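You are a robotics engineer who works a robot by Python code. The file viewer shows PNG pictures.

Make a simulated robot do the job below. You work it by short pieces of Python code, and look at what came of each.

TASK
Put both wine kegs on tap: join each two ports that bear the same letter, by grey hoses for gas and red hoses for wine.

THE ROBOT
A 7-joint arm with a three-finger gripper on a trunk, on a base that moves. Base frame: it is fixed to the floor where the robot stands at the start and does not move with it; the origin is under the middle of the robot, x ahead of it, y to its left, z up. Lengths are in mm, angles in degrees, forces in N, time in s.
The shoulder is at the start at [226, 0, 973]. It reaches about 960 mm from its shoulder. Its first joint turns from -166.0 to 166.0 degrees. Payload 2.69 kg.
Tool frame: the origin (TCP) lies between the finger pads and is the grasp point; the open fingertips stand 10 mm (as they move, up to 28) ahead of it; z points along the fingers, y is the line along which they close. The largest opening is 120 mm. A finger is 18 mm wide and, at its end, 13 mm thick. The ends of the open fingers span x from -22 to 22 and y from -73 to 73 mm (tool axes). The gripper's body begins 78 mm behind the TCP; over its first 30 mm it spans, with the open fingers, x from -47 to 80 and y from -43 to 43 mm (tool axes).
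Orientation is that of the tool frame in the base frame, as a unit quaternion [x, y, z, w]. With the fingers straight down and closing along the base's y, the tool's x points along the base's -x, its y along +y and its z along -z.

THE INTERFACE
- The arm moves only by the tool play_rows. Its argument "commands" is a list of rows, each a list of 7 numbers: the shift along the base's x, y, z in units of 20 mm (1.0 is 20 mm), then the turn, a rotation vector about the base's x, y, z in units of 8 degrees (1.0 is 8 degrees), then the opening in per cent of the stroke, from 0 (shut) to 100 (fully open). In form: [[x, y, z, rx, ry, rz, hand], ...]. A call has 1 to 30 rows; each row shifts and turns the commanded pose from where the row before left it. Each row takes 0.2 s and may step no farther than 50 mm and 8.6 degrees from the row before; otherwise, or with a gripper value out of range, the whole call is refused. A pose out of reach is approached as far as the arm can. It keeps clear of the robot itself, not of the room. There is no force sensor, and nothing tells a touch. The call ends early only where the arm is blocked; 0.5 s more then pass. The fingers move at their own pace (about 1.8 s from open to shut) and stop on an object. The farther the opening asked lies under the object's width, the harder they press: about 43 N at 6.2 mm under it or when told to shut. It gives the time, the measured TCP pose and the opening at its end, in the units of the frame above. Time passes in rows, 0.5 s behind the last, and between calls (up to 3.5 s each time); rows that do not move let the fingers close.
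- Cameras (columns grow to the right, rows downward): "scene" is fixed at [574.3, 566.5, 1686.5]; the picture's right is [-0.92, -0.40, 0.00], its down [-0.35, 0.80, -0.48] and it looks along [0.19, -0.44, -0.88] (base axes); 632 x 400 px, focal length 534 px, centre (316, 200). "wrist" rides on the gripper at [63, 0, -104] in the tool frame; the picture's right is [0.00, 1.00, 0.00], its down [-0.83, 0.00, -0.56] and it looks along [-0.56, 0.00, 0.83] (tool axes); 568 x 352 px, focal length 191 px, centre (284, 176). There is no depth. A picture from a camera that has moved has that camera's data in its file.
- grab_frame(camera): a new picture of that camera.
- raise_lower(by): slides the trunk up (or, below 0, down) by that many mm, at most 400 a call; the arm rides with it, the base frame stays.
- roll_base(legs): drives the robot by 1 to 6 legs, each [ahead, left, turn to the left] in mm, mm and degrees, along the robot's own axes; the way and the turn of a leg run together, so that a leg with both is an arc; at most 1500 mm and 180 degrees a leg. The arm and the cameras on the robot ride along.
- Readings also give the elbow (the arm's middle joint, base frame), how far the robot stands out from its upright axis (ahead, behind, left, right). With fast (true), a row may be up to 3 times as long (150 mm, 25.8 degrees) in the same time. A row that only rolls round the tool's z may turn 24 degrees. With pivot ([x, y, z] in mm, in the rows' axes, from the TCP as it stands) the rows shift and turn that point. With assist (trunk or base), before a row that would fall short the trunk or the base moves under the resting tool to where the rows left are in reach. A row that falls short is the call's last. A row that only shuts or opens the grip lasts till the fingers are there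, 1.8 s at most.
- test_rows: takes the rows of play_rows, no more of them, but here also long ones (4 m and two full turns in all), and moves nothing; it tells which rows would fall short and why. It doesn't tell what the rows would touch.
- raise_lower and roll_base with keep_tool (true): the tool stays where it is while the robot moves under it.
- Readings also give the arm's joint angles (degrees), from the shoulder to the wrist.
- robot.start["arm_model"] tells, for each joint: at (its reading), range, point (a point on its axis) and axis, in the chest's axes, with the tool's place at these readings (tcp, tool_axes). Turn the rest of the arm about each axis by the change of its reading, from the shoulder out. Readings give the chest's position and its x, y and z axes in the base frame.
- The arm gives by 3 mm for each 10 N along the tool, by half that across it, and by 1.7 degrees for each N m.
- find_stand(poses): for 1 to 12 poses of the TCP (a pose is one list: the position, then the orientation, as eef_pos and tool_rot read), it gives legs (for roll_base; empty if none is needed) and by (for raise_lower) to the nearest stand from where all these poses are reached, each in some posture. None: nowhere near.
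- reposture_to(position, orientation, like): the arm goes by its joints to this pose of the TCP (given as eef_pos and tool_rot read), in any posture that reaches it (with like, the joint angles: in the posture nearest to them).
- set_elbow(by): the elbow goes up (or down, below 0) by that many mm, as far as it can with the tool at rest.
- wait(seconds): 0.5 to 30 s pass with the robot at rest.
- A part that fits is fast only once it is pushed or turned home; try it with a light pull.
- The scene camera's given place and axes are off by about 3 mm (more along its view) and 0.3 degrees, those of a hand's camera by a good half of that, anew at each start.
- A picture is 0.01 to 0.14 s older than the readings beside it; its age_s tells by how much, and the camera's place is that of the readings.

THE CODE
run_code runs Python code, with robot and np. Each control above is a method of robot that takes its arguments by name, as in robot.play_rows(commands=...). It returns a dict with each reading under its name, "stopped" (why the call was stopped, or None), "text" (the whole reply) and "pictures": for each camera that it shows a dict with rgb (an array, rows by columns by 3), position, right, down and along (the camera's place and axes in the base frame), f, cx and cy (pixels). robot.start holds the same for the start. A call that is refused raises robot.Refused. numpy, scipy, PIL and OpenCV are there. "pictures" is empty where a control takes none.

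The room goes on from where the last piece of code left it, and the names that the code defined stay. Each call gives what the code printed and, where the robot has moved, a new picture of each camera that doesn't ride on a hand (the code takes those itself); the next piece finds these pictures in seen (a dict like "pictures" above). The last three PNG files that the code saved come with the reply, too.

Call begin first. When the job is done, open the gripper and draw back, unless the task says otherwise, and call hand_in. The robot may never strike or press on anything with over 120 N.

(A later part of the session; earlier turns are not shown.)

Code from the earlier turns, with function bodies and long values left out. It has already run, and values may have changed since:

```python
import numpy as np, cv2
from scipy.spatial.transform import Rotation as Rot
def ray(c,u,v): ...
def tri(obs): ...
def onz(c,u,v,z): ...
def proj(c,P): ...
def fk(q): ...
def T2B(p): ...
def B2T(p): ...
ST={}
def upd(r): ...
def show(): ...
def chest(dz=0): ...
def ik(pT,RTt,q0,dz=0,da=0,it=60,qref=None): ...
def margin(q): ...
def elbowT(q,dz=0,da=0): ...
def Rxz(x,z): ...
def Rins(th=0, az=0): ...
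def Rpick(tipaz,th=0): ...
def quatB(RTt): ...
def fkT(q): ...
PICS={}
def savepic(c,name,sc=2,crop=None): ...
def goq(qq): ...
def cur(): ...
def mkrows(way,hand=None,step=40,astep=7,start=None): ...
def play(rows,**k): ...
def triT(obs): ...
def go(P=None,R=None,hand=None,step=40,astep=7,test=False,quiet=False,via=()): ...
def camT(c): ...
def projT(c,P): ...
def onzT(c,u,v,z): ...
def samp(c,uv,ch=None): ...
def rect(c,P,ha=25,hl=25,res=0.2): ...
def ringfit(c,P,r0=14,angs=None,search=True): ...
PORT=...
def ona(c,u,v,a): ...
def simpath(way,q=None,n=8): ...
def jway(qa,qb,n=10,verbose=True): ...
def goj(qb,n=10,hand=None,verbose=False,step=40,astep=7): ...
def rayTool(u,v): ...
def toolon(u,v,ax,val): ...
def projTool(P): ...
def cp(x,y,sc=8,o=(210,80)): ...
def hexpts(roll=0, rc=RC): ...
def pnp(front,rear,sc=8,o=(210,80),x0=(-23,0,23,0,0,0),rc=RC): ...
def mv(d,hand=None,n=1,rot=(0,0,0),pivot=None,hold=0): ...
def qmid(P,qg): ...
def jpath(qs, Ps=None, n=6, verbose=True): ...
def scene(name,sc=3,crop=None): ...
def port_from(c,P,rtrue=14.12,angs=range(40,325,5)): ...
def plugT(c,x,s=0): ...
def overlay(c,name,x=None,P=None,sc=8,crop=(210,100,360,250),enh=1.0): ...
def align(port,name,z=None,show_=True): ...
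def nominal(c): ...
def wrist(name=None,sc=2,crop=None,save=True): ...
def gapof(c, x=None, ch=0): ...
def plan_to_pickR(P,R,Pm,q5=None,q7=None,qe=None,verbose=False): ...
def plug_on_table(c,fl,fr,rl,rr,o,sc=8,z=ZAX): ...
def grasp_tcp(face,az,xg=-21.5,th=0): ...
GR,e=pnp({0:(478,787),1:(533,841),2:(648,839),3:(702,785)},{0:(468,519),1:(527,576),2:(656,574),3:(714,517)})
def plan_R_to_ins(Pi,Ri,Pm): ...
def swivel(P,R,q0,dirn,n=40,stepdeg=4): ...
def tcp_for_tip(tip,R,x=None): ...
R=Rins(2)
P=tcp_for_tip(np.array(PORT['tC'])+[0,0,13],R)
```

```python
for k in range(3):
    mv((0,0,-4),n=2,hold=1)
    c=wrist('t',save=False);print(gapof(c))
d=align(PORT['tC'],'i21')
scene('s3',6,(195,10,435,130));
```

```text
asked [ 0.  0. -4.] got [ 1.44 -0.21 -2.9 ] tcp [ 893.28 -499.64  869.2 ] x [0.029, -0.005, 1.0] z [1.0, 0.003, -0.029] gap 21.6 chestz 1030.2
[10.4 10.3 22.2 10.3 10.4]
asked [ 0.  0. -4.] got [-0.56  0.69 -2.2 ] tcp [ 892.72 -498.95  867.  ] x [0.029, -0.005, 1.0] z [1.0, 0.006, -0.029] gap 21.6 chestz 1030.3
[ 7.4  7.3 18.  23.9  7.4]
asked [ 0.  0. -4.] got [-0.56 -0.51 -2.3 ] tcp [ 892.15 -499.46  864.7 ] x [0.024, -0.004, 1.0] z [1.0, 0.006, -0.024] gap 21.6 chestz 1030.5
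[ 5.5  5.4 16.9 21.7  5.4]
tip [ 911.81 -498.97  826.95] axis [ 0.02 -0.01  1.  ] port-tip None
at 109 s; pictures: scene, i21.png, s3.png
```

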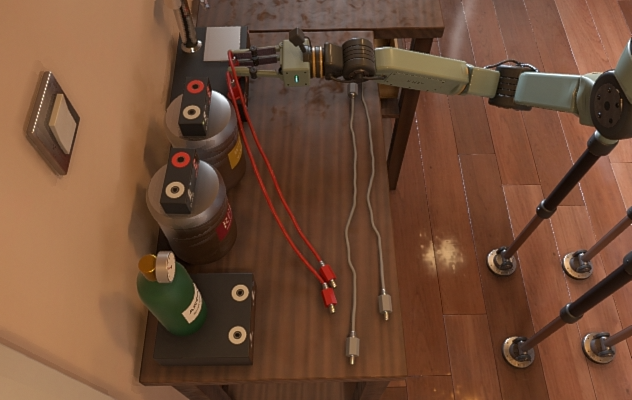

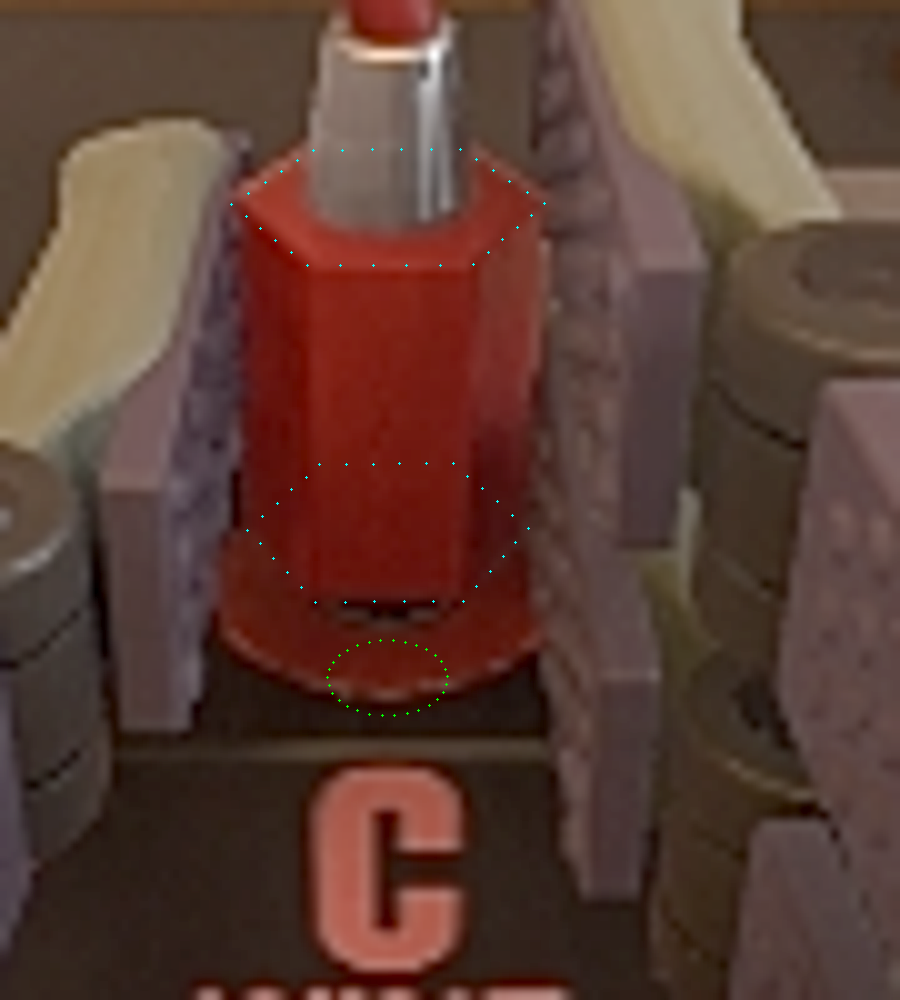

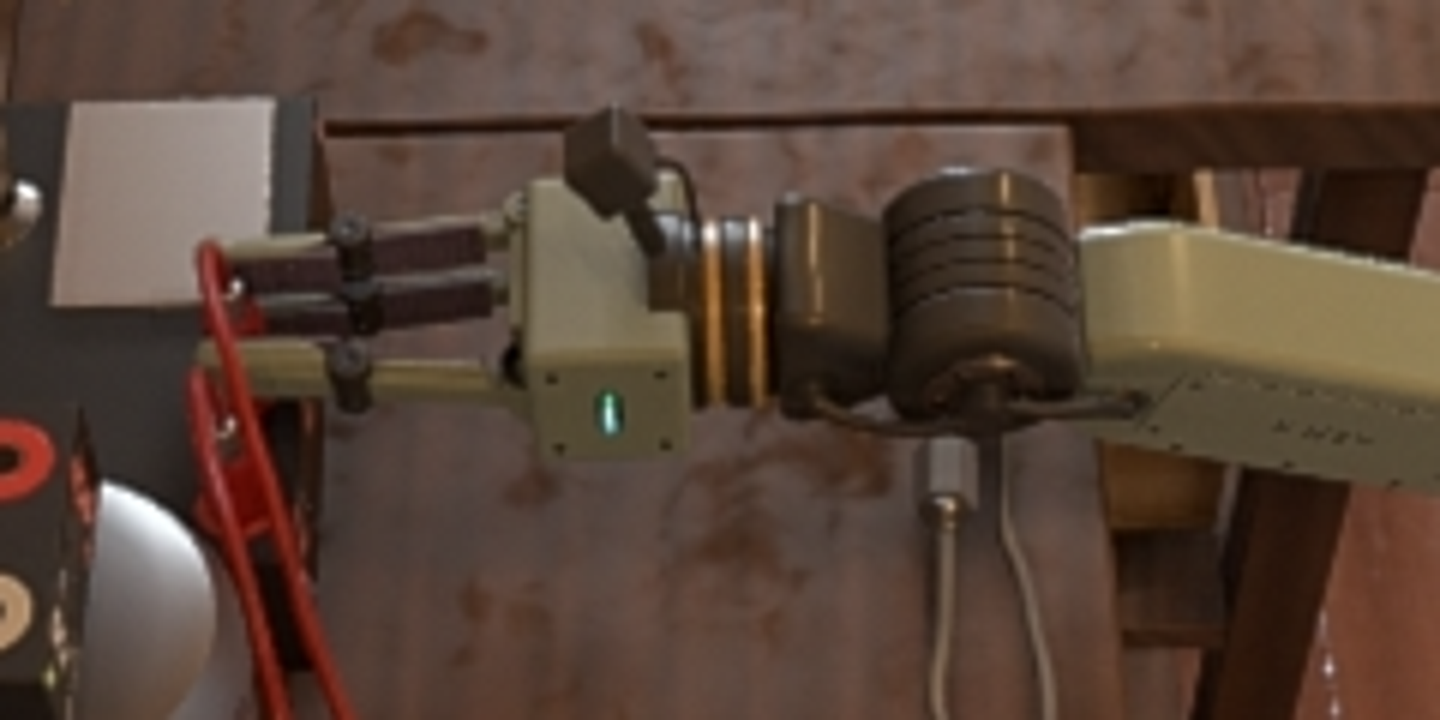

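```python
mv((0,0,-2),n=1,hold=1)
c=wrist('t',save=False);print(gapof(c))
mv((0,0,6),n=2,hold=1)
mv((0,0,0),hand=27,hold=1)
mv((4,0,8),rot=(0,4,0),n=2,hold=1)
c=wrist('i22',10,(245,125,335,225))
```

```text
asked [ 0.  0. -2.] got [-0.29  0.57 -0.7 ] tcp [ 891.86 -498.89  864.  ] x [0.02, -0.003, 1.0] z [1.0, 0.003, -0.02] gap 21.6 chestz 1030.5
[ 5.5  5.3 15.9 21.6  4.9]
asked [0. 0. 6.] got [ 0.31 -0.03  0.1 ] tcp [ 892.18 -498.92  864.1 ] x [0.03, -0.004, 1.0] z [1.0, -0.001, -0.03] gap 21.6 chestz 1030.0
asked [0. 0. 0.] got [-1.12 -0.04 -0.6 ] tcp [ 891.06 -498.97  863.5 ] x [0.03, -0.003, 1.0] z [1.0, 0.005, -0.03] gap 31.9 chestz 1030.1
asked [4. 0. 8.] got [ 5.07  0.77 10.4 ] tcp [ 896.13 -498.19  873.9 ] x [0.101, -0.0, 0.995] z [0.995, 0.004, -0.101] gap 31.9 chestz 1030.2
at 112 s; pictures: scene, i22.png
```

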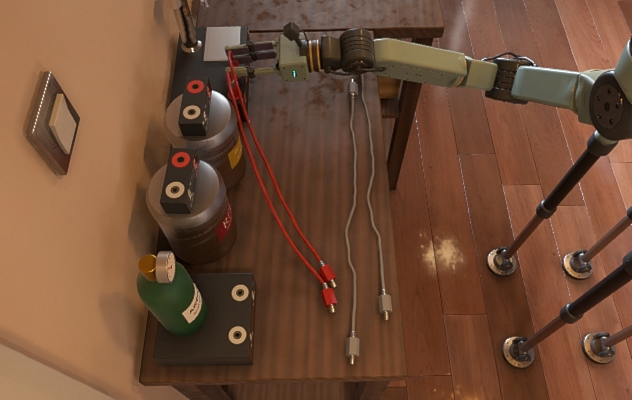

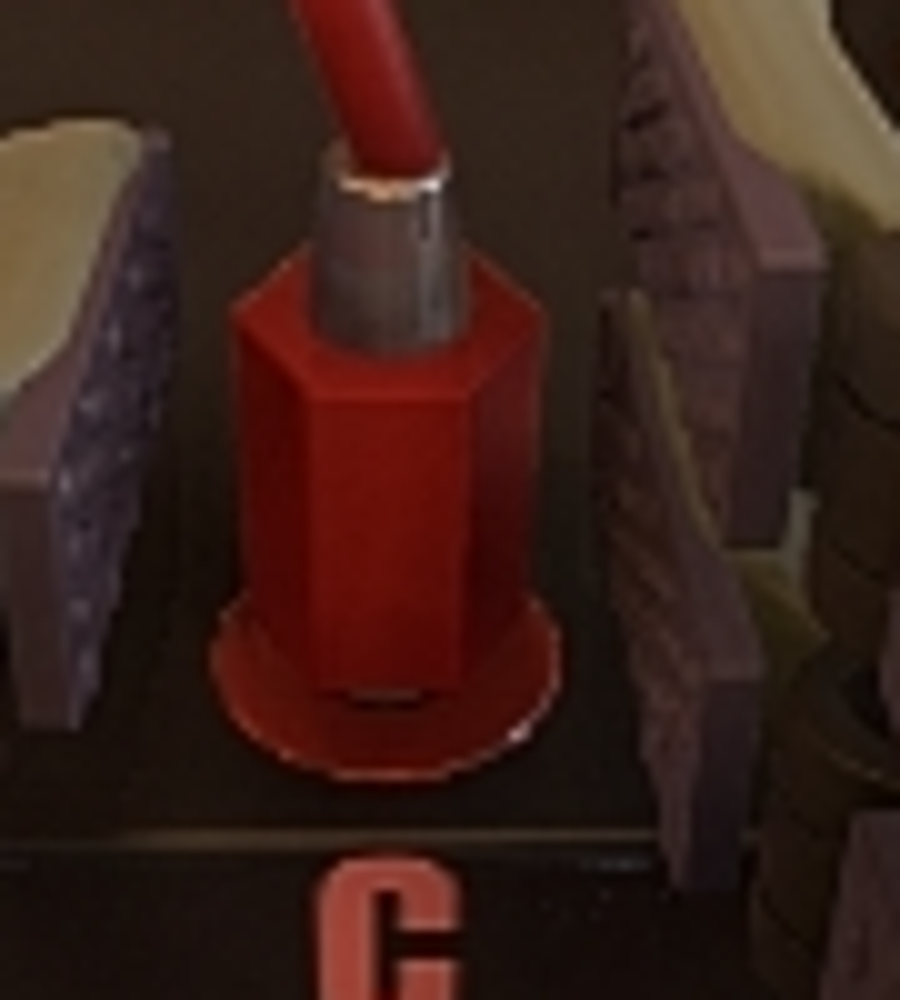

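```python
mv((0,0,0),hand=0,hold=1)
for k,dz in enumerate((-5,-4,-3,-3)):
    mv((0,0,dz),n=2,hold=1)
    if k>=2: wrist('i23_%d'%k,10,(245,125,335,225))
```

```text
asked [0. 0. 0.] got [-0.64 -0.7  -2.9 ] tcp [ 895.49 -498.89  871.  ] x [0.101, -0.001, 0.995] z [0.995, 0.005, -0.101] gap 21.6 chestz 1030.2
asked [ 0.  0. -5.] got [-0.36 -0.06 -0.1 ] tcp [ 895.13 -498.95  870.9 ] x [0.091, 0.001, 0.996] z [0.996, 0.005, -0.091] gap 21.6 chestz 1031.4
asked [ 0.  0. -4.] got [ 0.7  -0.87 -1.6 ] tcp [ 895.84 -499.82  869.3 ] x [0.087, 0.003, 0.996] z [0.996, 0.001, -0.087] gap 21.6 chestz 1031.2
asked [ 0.  0. -3.] got [-0.66  0.96 -2.6 ] tcp [ 895.17 -498.86  866.7 ] x [0.085, 0.004, 0.996] z [0.996, 0.006, -0.085] gap 21.6 chestz 1031.6
asked [ 0.  0. -3.] got [-0.13 -0.05 -0.1 ] tcp [ 895.04 -498.91  866.6 ] x [0.08, 0.004, 0.997] z [0.997, 0.003, -0.08] gap 21.6 chestz 1030.4
at 116 s; pictures: scene, i23_2.png, i23_3.png
```

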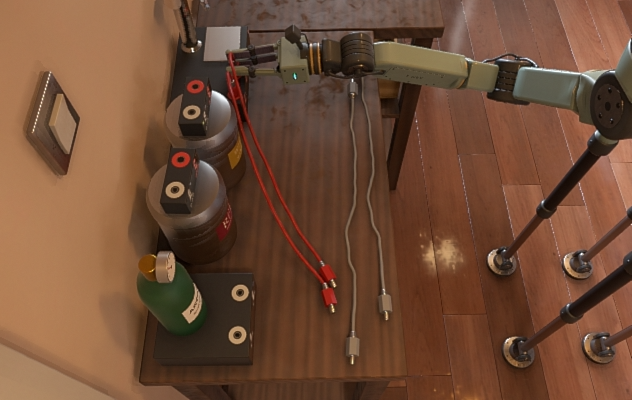

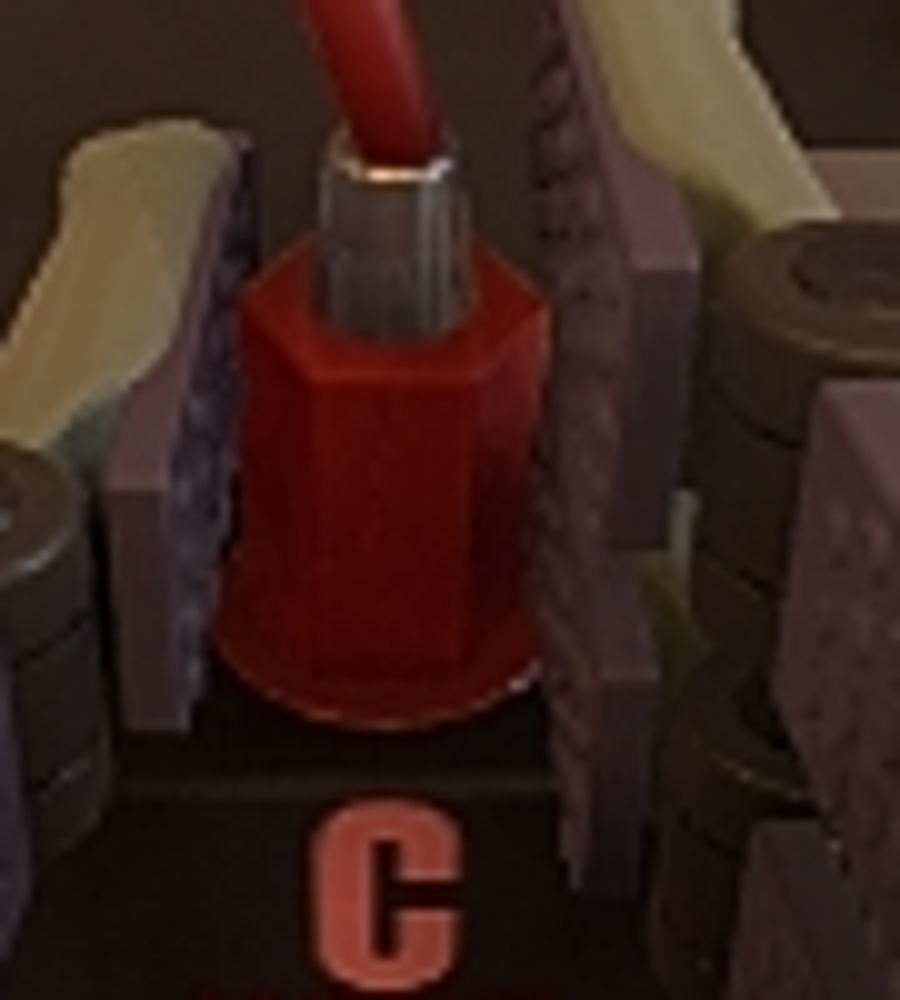

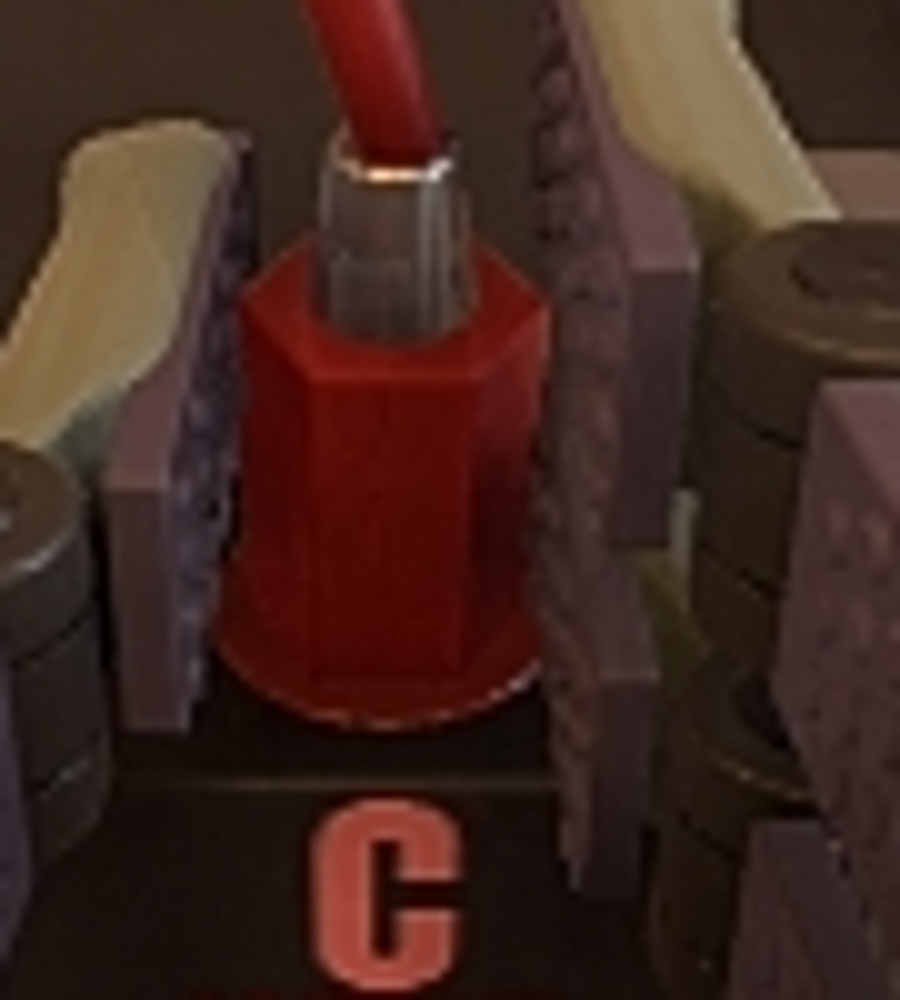

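```python
mv((0,0,10.5),n=3,hold=1)
mv((0,0,2),n=1,hold=2)
wrist('i24',10,(245,125,335,225))
mv((0,0,-2.5),n=1,hold=1)
mv((0,0,0),hand=30,hold=1)
mv((-50,0,2),n=4,hold=1)
mv((0,20,0),hand=70,n=3,hold=4)
c=wrist('i25',8,(200,100,380,210))
```

```text
asked [ 0.   0.  10.5] got [ 0.5  -0.12  0.3 ] tcp [ 895.54 -499.02  866.9 ] x [0.096, 0.001, 0.995] z [0.995, 0.001, -0.096] gap 21.6 chestz 1029.8
asked [0. 0. 2.] got [ 0.87 -0.5  -0.2 ] tcp [ 896.41 -499.53  866.7 ] x [0.104, -0.001, 0.995] z [0.995, 0.004, -0.104] gap 21.6 chestz 1030.0
asked [ 0.   0.  -2.5] got [-0.04 -0.09  0.  ] tcp [ 896.37 -499.62  866.7 ] x [0.098, -0.001, 0.995] z [0.995, 0.005, -0.098] gap 21.6 chestz 1030.1
asked [0. 0. 0.] got [-1.41 -0.46  1.  ] tcp [ 894.95 -500.07  867.7 ] x [0.104, 0.001, 0.995] z [0.995, 0.002, -0.104] gap 35.4 chestz 1030.1
asked [-50.   0.   2.] got [-48.94   1.77   1.1 ] tcp [ 846.01 -498.3   868.8 ] x [0.104, 0.001, 0.995] z [0.995, 0.002, -0.104] gap 35.4 chestz 1030.3
asked [ 0. 20.  0.] got [-0.48 19.76 -0.5 ] tcp [ 845.54 -478.54  868.3 ] x [0.104, -0.001, 0.995] z [0.995, -0.002, -0.104] gap 84.6 chestz 1030.3
at 122 s; pictures: scene, i24.png, i25.png
```

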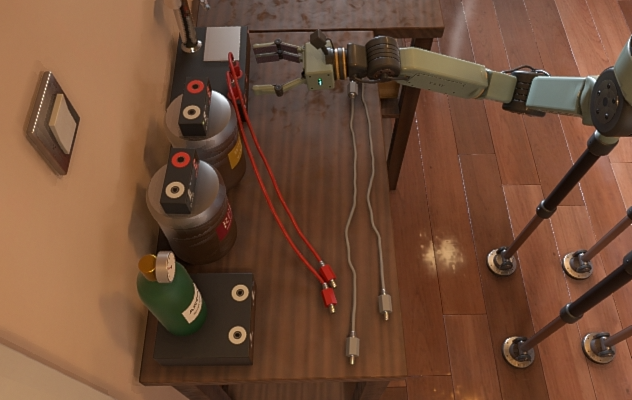

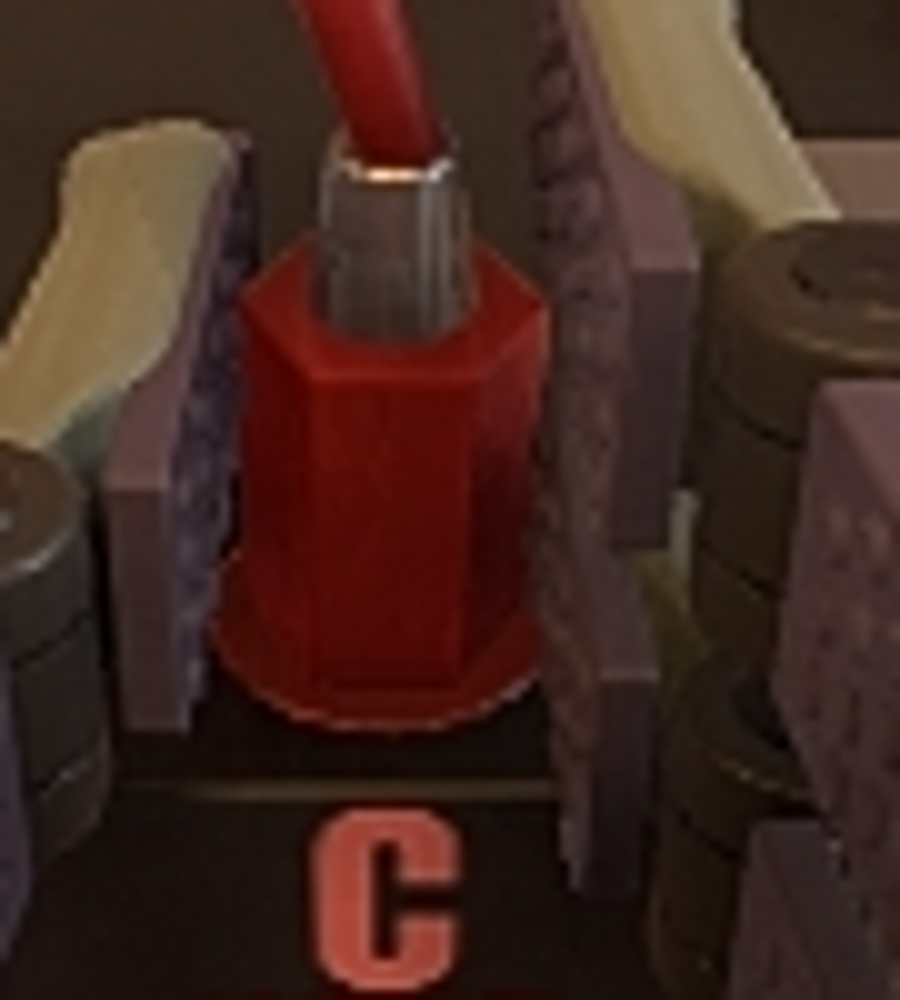

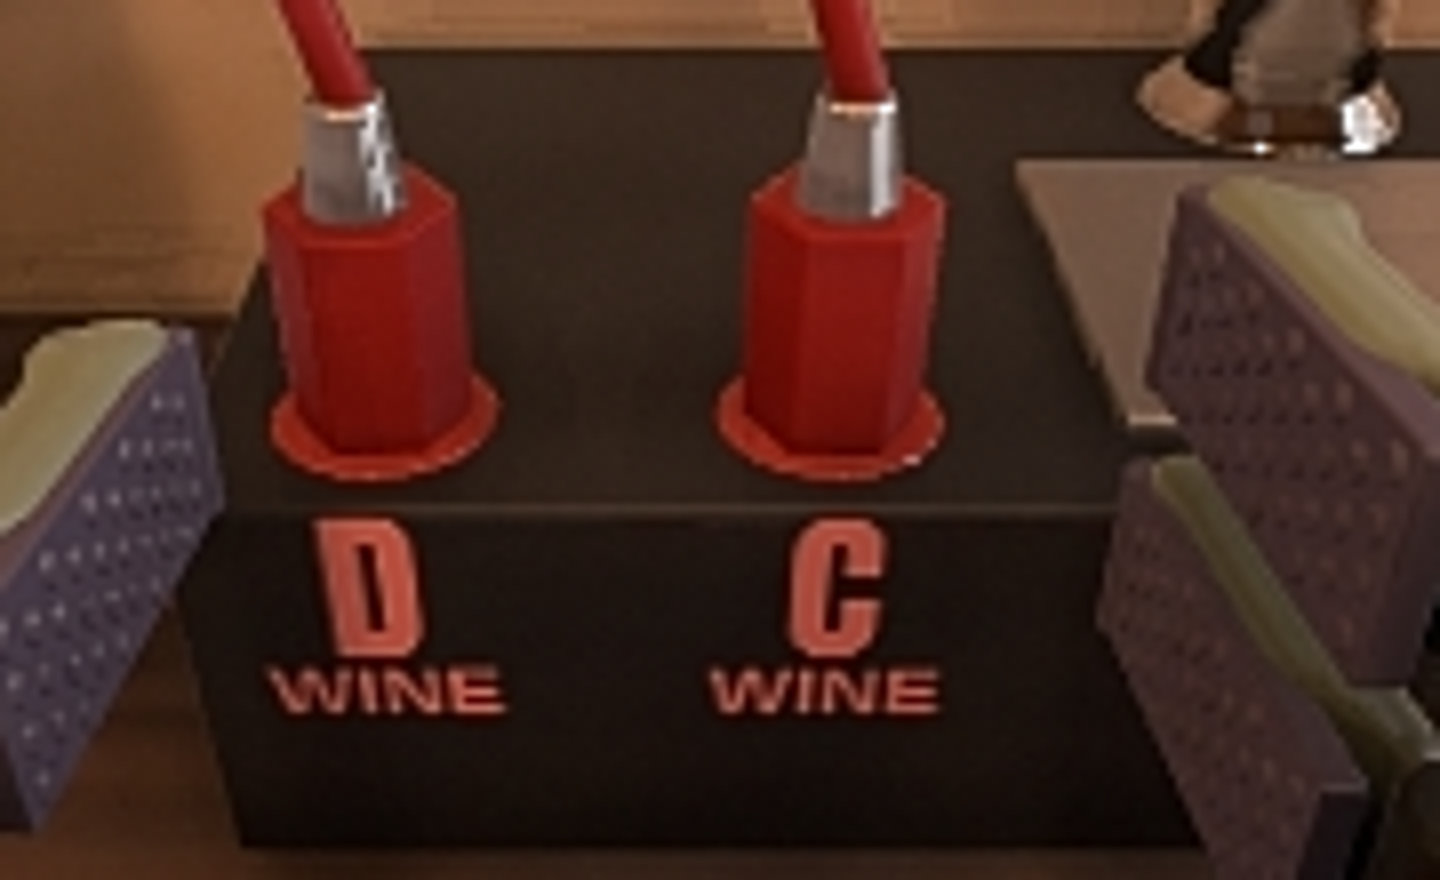

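```python
go((770,-470,1030),Rins(10),hand=32,via=[((800,-478,890),Rins(6))],test=True)
P,R=(790,-400,1050),Rins(10)
q,e=ik(P,R,[80,100,-95,125,15,-45,-90],qref=np.array([80,102,-95,125,15,-45,-90]));print(q,e)
_=jway(ST['joint angles'],q,8)
```

```text
t 123.8 tcpT [ 769.45 -469.06 1029.5 ] x [0.174, -0.003, 0.985] z [0.985, 0.001, -0.174] gap 38.6 
 q [90.1, 57.4, -63.6, 129.8, -134.9, 55.0, 24.7] elbowT [ 266.29 -562.55  849.7 ] base [119.3, -222.6, 23.3] chestz 1028.9
[ 92.05 106.29 -85.94 132.58  20.75 -38.67 -89.61] 5.952689401979523e-16
[  90.   64.  -66.  130. -115.   43.   10.] [ 763.74 -383.3  1048.3 ] z [0.94, 0.32, -0.13] x [0.1, 0.11, 0.99] elb [ 266.81 -582.15  880.94] wr [ 542.66 -457.97 1079.28]
[ 91.  70. -69. 130. -96.  32.  -4.] [ 744.52 -318.15 1074.26] z [0.84, 0.54, -0.05] x [-0.02, 0.12, 0.99] elb [ 265.71 -595.59  915.26] wr [ 547.13 -445.83 1086.21]
[ 91.  76. -72. 131. -77.  20. -18.] [ 727.51 -279.54 1104.78] z [0.75, 0.66, 0.06] x [-0.12, 0.04, 0.99] elb [ 264.52 -605.46  950.72] wr [ 550.89 -434.53 1090.82]
[ 91.  82. -75. 131. -57.   8. -32.] [ 724.57 -267.11 1132.76] z [0.73, 0.67, 0.17] x [-0.17, -0.06, 0.98] elb [ 263.3  -611.66  986.96] wr [ 553.93 -424.4  1093.39]
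[ 91.  88. -78. 132. -38.  -4. -47.] [ 739.07 -277.46 1147.68] z [0.78, 0.59, 0.23] x [-0.19, -0.13, 0.97] elb [ 262.1  -614.13 1023.61] wr [ 556.2  -415.73 1094.29]
[ 92.  94. -80. 132. -18. -15. -61.] [ 764.52 -306.25 1140.03] z [0.88, 0.44, 0.2] x [-0.15, -0.14, 0.98] elb [ 260.95 -612.87 1060.28] wr [ 557.68 -408.7  1093.89]
[ 92. 100. -83. 132.   1. -27. -75.] [ 786.93 -348.91 1105.95] z [0.97, 0.23, 0.06] x [-0.04, -0.08, 1.0] elb [ 259.92 -607.89 1096.61] wr [ 558.33 -403.46 1092.6 ]
[ 92. 106. -86. 133.  21. -39. -90.] [ 789.97 -399.99 1050.  ] z [0.98, 0.0, -0.17] x [0.17, -0.0, 0.98] elb [ 259.03 -599.24 1132.22] wr [ 558.14 -400.04 1090.85]
at 124 s; pictures: scene
```

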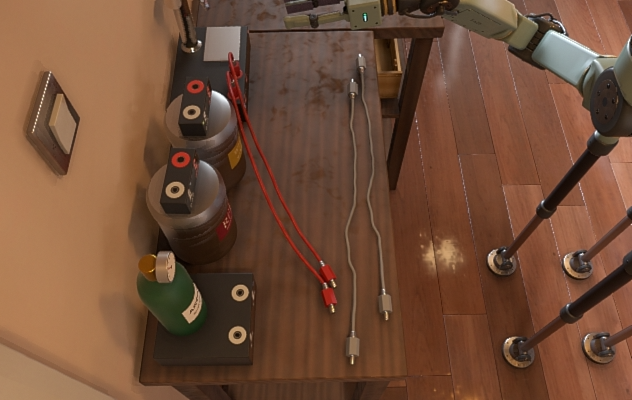

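```python
try:
    goq(q);show()
except robot.Refused as ex: print('refused',ex)
sc_=scene('s4',8,(280,220,400,380))
for n,uv in [('D',(330,297)),('C',(327,273)),('g2',(353,347)),('g1',(385.5,303))]: print(n,onzT(sc_,*uv,789))
way=[((780,-200,1000),Rins(25,10)),((740,-100,950),Rpick(170,20)),((720,-70,880),Rpick(115,0))]
simpath(way)
```

```text
t 127.8 tcpT [ 790.31 -399.35 1050.2 ] x [0.173, -0.0, 0.985] z [0.985, -0.003, -0.173] gap 38.6 
 q [92.0, 106.5, -86.3, 132.6, 20.1, -38.7, -88.9] elbowT [ 259.12 -598.94 1133.  ] base [119.3, -222.6, 23.3] chestz 1029.2
D [726.79 -23.87 789.  ]
C [730.72 -68.42 789.  ]
g2 [691.25  63.32 789.  ]
g1 [630.91 -11.21 789.  ]
[ 780. -200. 1000.] [ 68. 118. -88. 136.  39. -50. -86.] 0.0 elb [ 390.42 -533.97 1202.  ] wr [ 569.92 -237.09 1099.46]
[ 740. -100.  950.] [  24.  113.  -98.   76.  132.  -99. -120.] 0.0 elb [ 557.35 -363.5  1167.52] wr [ 819.29 -114.01 1171.22]
[720. -70. 880.] [  25.  124. -108.   99.  123.  -70.  -54.] 0.001 elb [ 529.55 -358.65 1221.4 ] wr [ 720.03  -70.02 1115.2 ]
at 128 s; pictures: scene, s4.png
```

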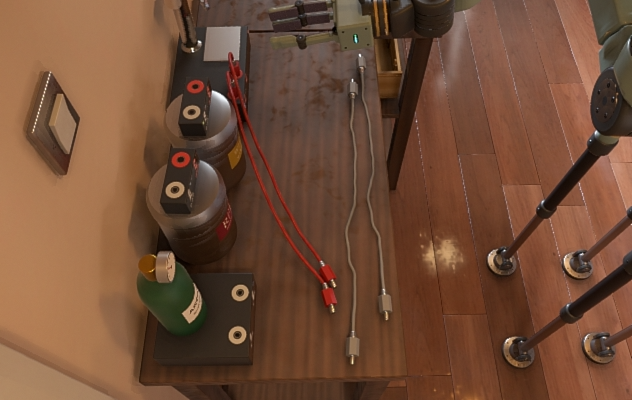

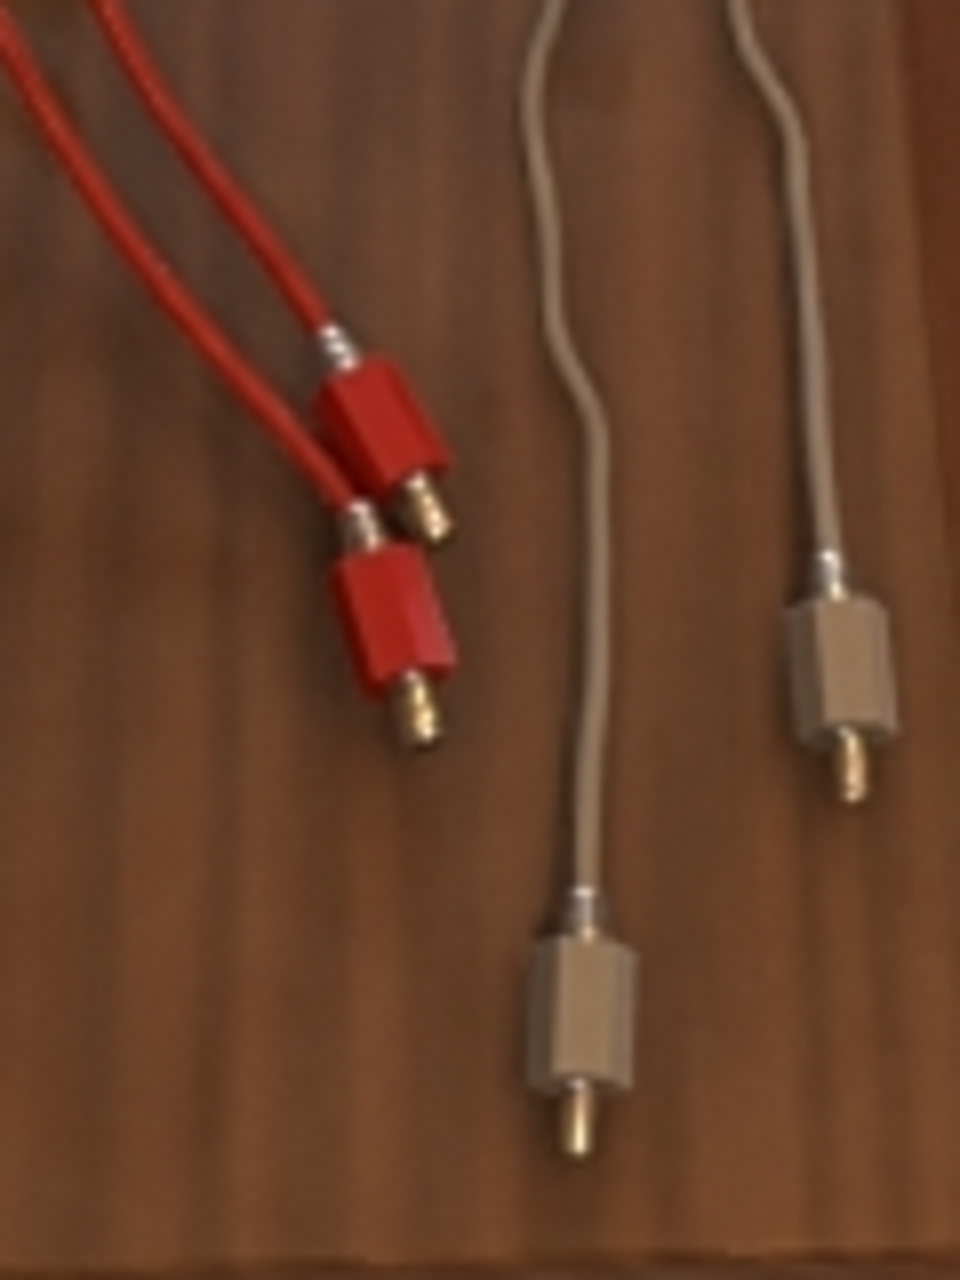

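```python
way=[((770,-250,1020),Rins(15,10)),((735,-60,880),Rpick(108,0))]
simpath(way)
rows=mkrows(way);t=robot.test_rows(commands=rows[:30])['text'];print(len(rows),t)
if 'every row' in t:
    play(rows);show();c=wrist('p13',6,(180,20,380,220))
```

```text
[ 770. -250. 1020.] [ 78. 110. -87. 140.  24. -49. -86.] 0.0 elb [ 340.65 -578.77 1151.64] wr [ 546.1  -289.53 1080.9 ]
[735. -60. 880.] [ 26. 101. -87.  95. 101. -92. -39.] 0.0 elb [ 572.27 -382.69 1099.15] wr [ 734.98  -59.99 1115.43]
20 every row is in reach
t 132.3 tcpT [734.1  -60.68 880.  ] x [0.308, -0.951, -0.003] z [0.0, 0.003, -1.0] gap 38.6 
 q [26.0, 94.9, -82.1, 96.0, 95.8, -97.2, -38.3] elbowT [ 574.26 -380.85 1064.6 ] base [119.3, -222.6, 23.3] chestz 1029.0
at 132 s; pictures: scene, p13.png
```

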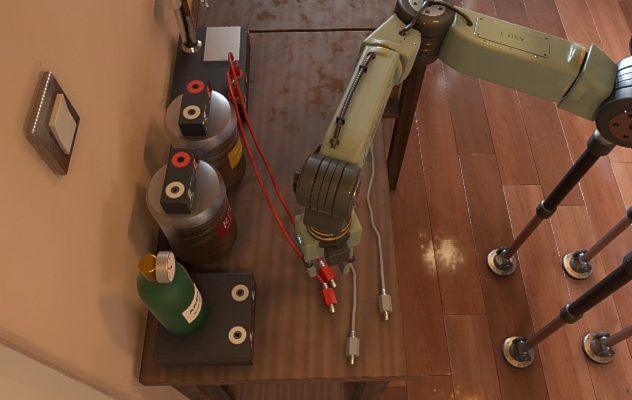

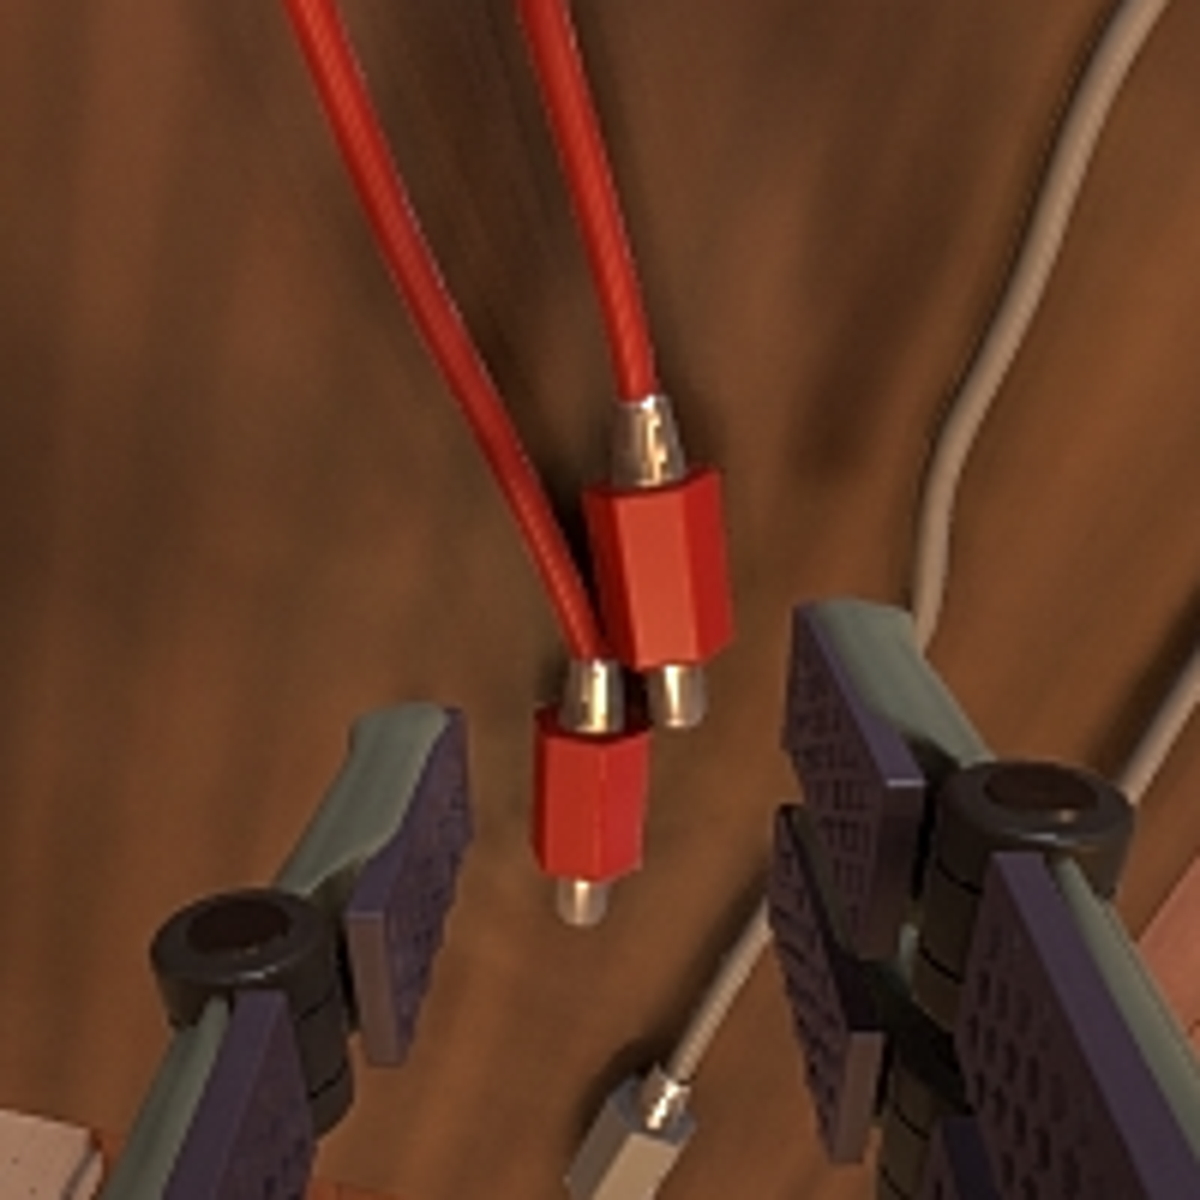

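```python
c=PICS['p13']
def report(c,x):
    f,ax=plugT(c,x);print('face',f,'tip az',round(np.degrees(np.arctan2(-ax[1],-ax[0])),1),'rear-up pitch',round(np.degrees(np.arcsin(ax[2])),1),'roll',round(x[3],1));return f,ax
xC,e=pnp({0:(607,655),1:(637,670),2:(697,663),3:(733,640)},{0:(583,490),1:(617,491),2:(680,486),3:(720,468)},sc=6,o=(180,20),x0=(0,10,90,0,0,0));print(xC,e);report(c,xC)
xD,e=pnp({0:(535,858),1:(545,876),2:(600,881),3:(641,868)},{0:(535,712),1:(548,735),2:(607,740),3:(648,730)},sc=6,o=(180,20),x0=(-40,0,90,0,0,0));print(xD,e);report(c,xD)
s4=PICS['s4']
for n,a,b in [('Ctip',(437,535),(680,722)),('Cfer',(330,328),(640,398)),('Dtip',(423,737),(580,920)),('Dfer',(350,507),(592,658))]:
    print(n,triT([(s4,*cp(*a,8,(280,220))),(c,*cp(*b,6,(180,20)))]))
overlay(c,'ovC',xC,sc=10,crop=(250,70,320,185));overlay(c,'ovD',xD,sc=10,crop=(250,70,320,185))
```

```text
[-6.6   7.98 90.31 -3.69 -3.51 -7.55] 0.3658545537147057
face [724.49 -56.6  789.7 ] tip az 115.4 rear-up pitch -3.9 roll -3.7
[-50.96  -7.35  92.57 -14.42  -8.36   1.43] 0.302973203406324
face [725.4   -9.68 787.58] tip az 105.5 rear-up pitch -8.2 roll -14.4
Ctip (array([717.79, -43.  , 786.91]), [0.2, 0.2])
Cfer (array([741.12, -92.63, 786.39]), [0.8, 0.8])
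Dtip (array([722.81,   3.2 , 788.87]), [0.1, 0.1])
Dfer (array([736.82, -49.77, 787.11]), [0.2, 0.2])
at 132 s; pictures: ovC.png, ovD.png
```

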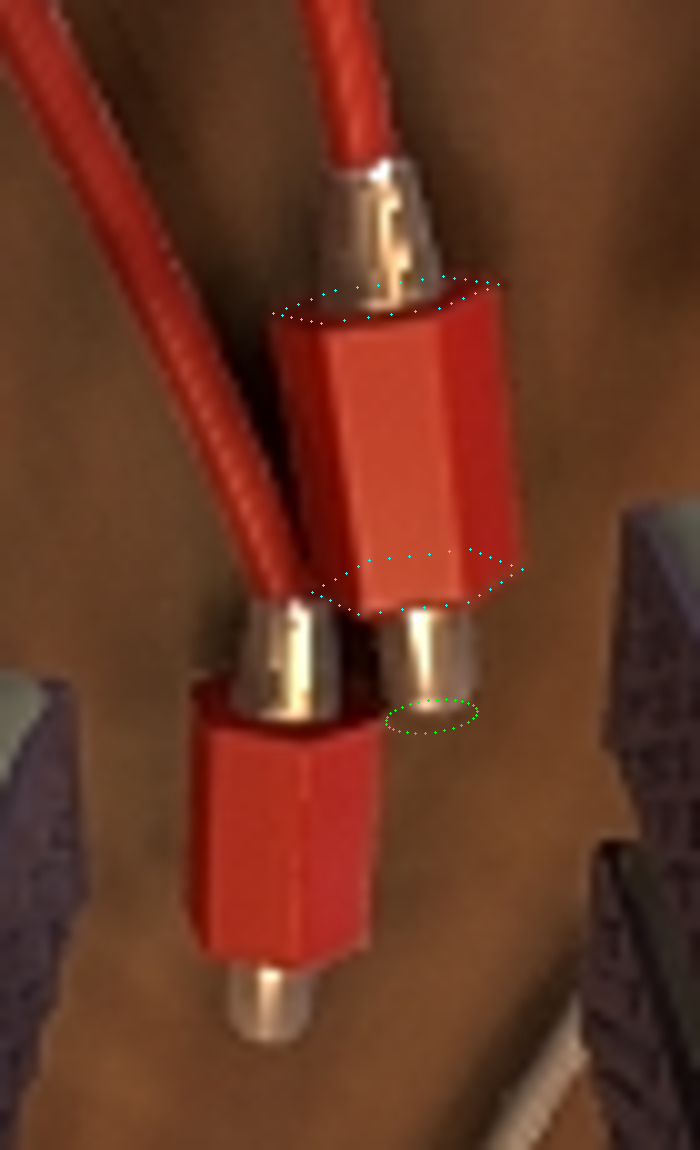

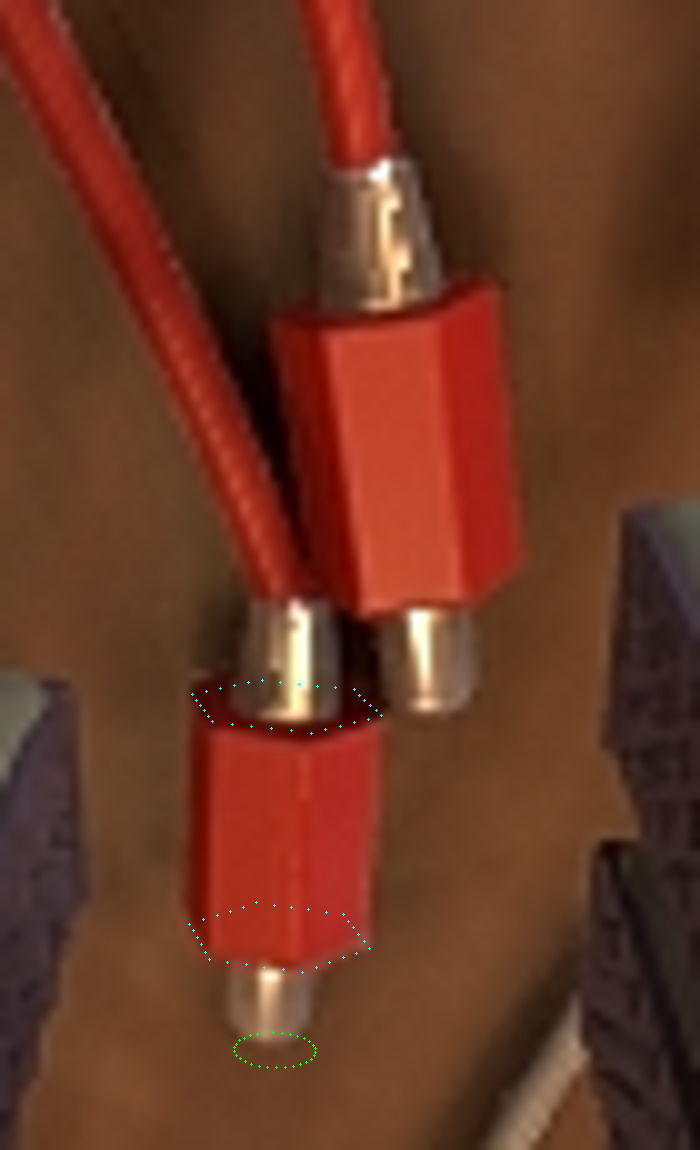

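```python
for uv in [(960,450),(935,510),(925,620),(770,900),(675,1075)]: print('g2',onzT(c,*cp(*uv,6,(180,20)),783))
P,R=grasp_tcp((725.6,-10,789),105,xg=-3);print(P)
go(P+[0,0,24],R,hand=28,step=15)
c=wrist('p14',8,(210,60,360,210))
```

```text
g2 [ 689.11 -100.9   783.  ]
g2 [688.71 -91.02 783.  ]
g2 [681.84 -73.36 783.  ]
g2 [685.95  -9.97 783.  ]
g2 [688.86  41.1  783.  ]
[726.38 -12.9  808.  ]
t 133.6 tcpT [728.   -11.91 830.9 ] x [0.262, -0.965, 0.002] z [0.006, -0.0, -1.0] gap 33.4 
 q [19.8, 91.5, -86.7, 94.3, 91.3, -93.1, -31.6] elbowT [ 591.97 -343.75 1045.5 ] base [119.3, -222.6, 23.3] chestz 1034.4
at 134 s; pictures: scene, p14.png
```

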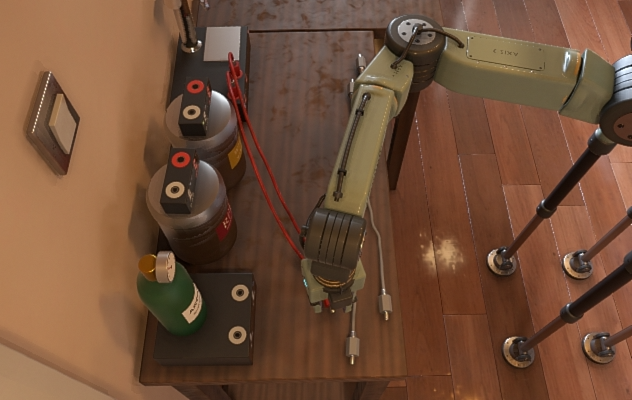

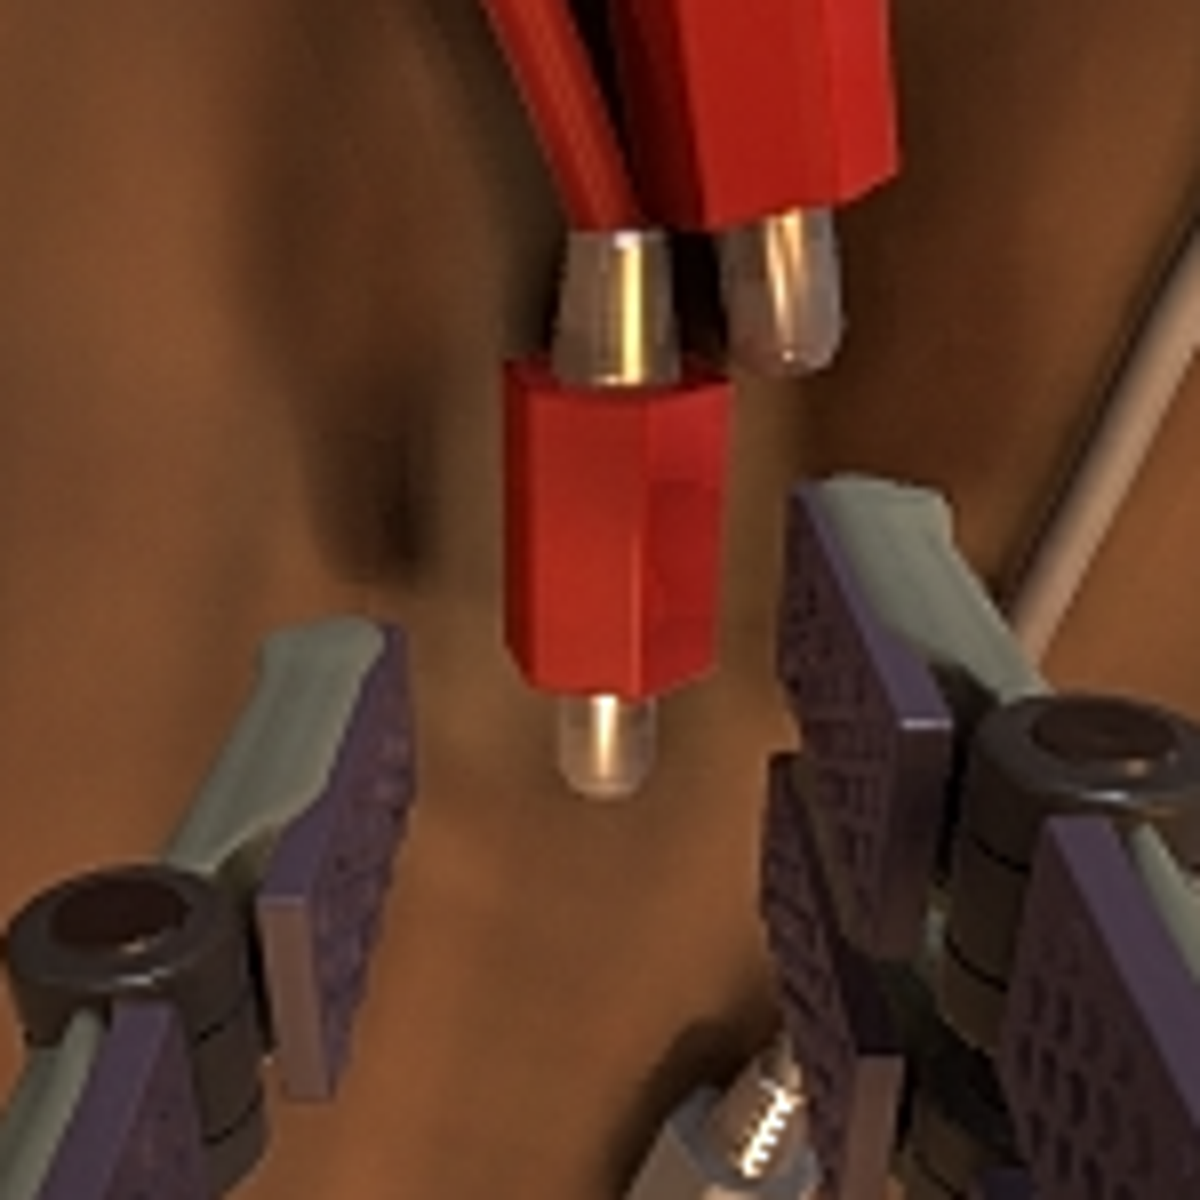

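```python
x,e=pnp({0:(505,650),1:(530,692),2:(640,698),3:(717,668)},{0:(503,360),1:(527,397),2:(645,403),3:(734,380)},o=(210,60),x0=(-3,0,42,-14,0,0));print(x,e);f,ax=report(c,x)
print('C tip',toolon(*cp(790,372,8,(210,60)),2,42))
P,R=grasp_tcp((f[0],f[1],789),105,xg=-3.5);P[2]=807;d=P-cur()[0];print(d)
mv(d,n=4,hold=2)
mv((0,0,0),hand=0,hold=2)
c=wrist('p15',8,(210,60,360,210))
```

```text
[ -0.66   1.88  40.49 -15.41  -0.93   0.21] 0.333944341446641
face [726.25 -11.78 790.4 ] tip az 104.9 rear-up pitch -0.8 roll -15.4
C tip [27.14 18.34 42.  ]
[ -0.85  -3.26 -23.9 ]
asked [ -0.85  -3.26 -23.9 ] got [ -2.12  -3.21 -22.  ] tcp [725.89 -15.12 808.9 ] x [0.262, -0.965, -0.001] z [0.006, 0.002, -1.0] gap 34.2 chestz 1034.6
asked [0. 0. 0.] got [-0.26 -0.1  -0.5 ] tcp [725.62 -15.22 808.4 ] x [0.262, -0.965, -0.002] z [0.003, 0.003, -1.0] gap 22.3 chestz 1034.5
at 136 s; pictures: scene, p15.png
```

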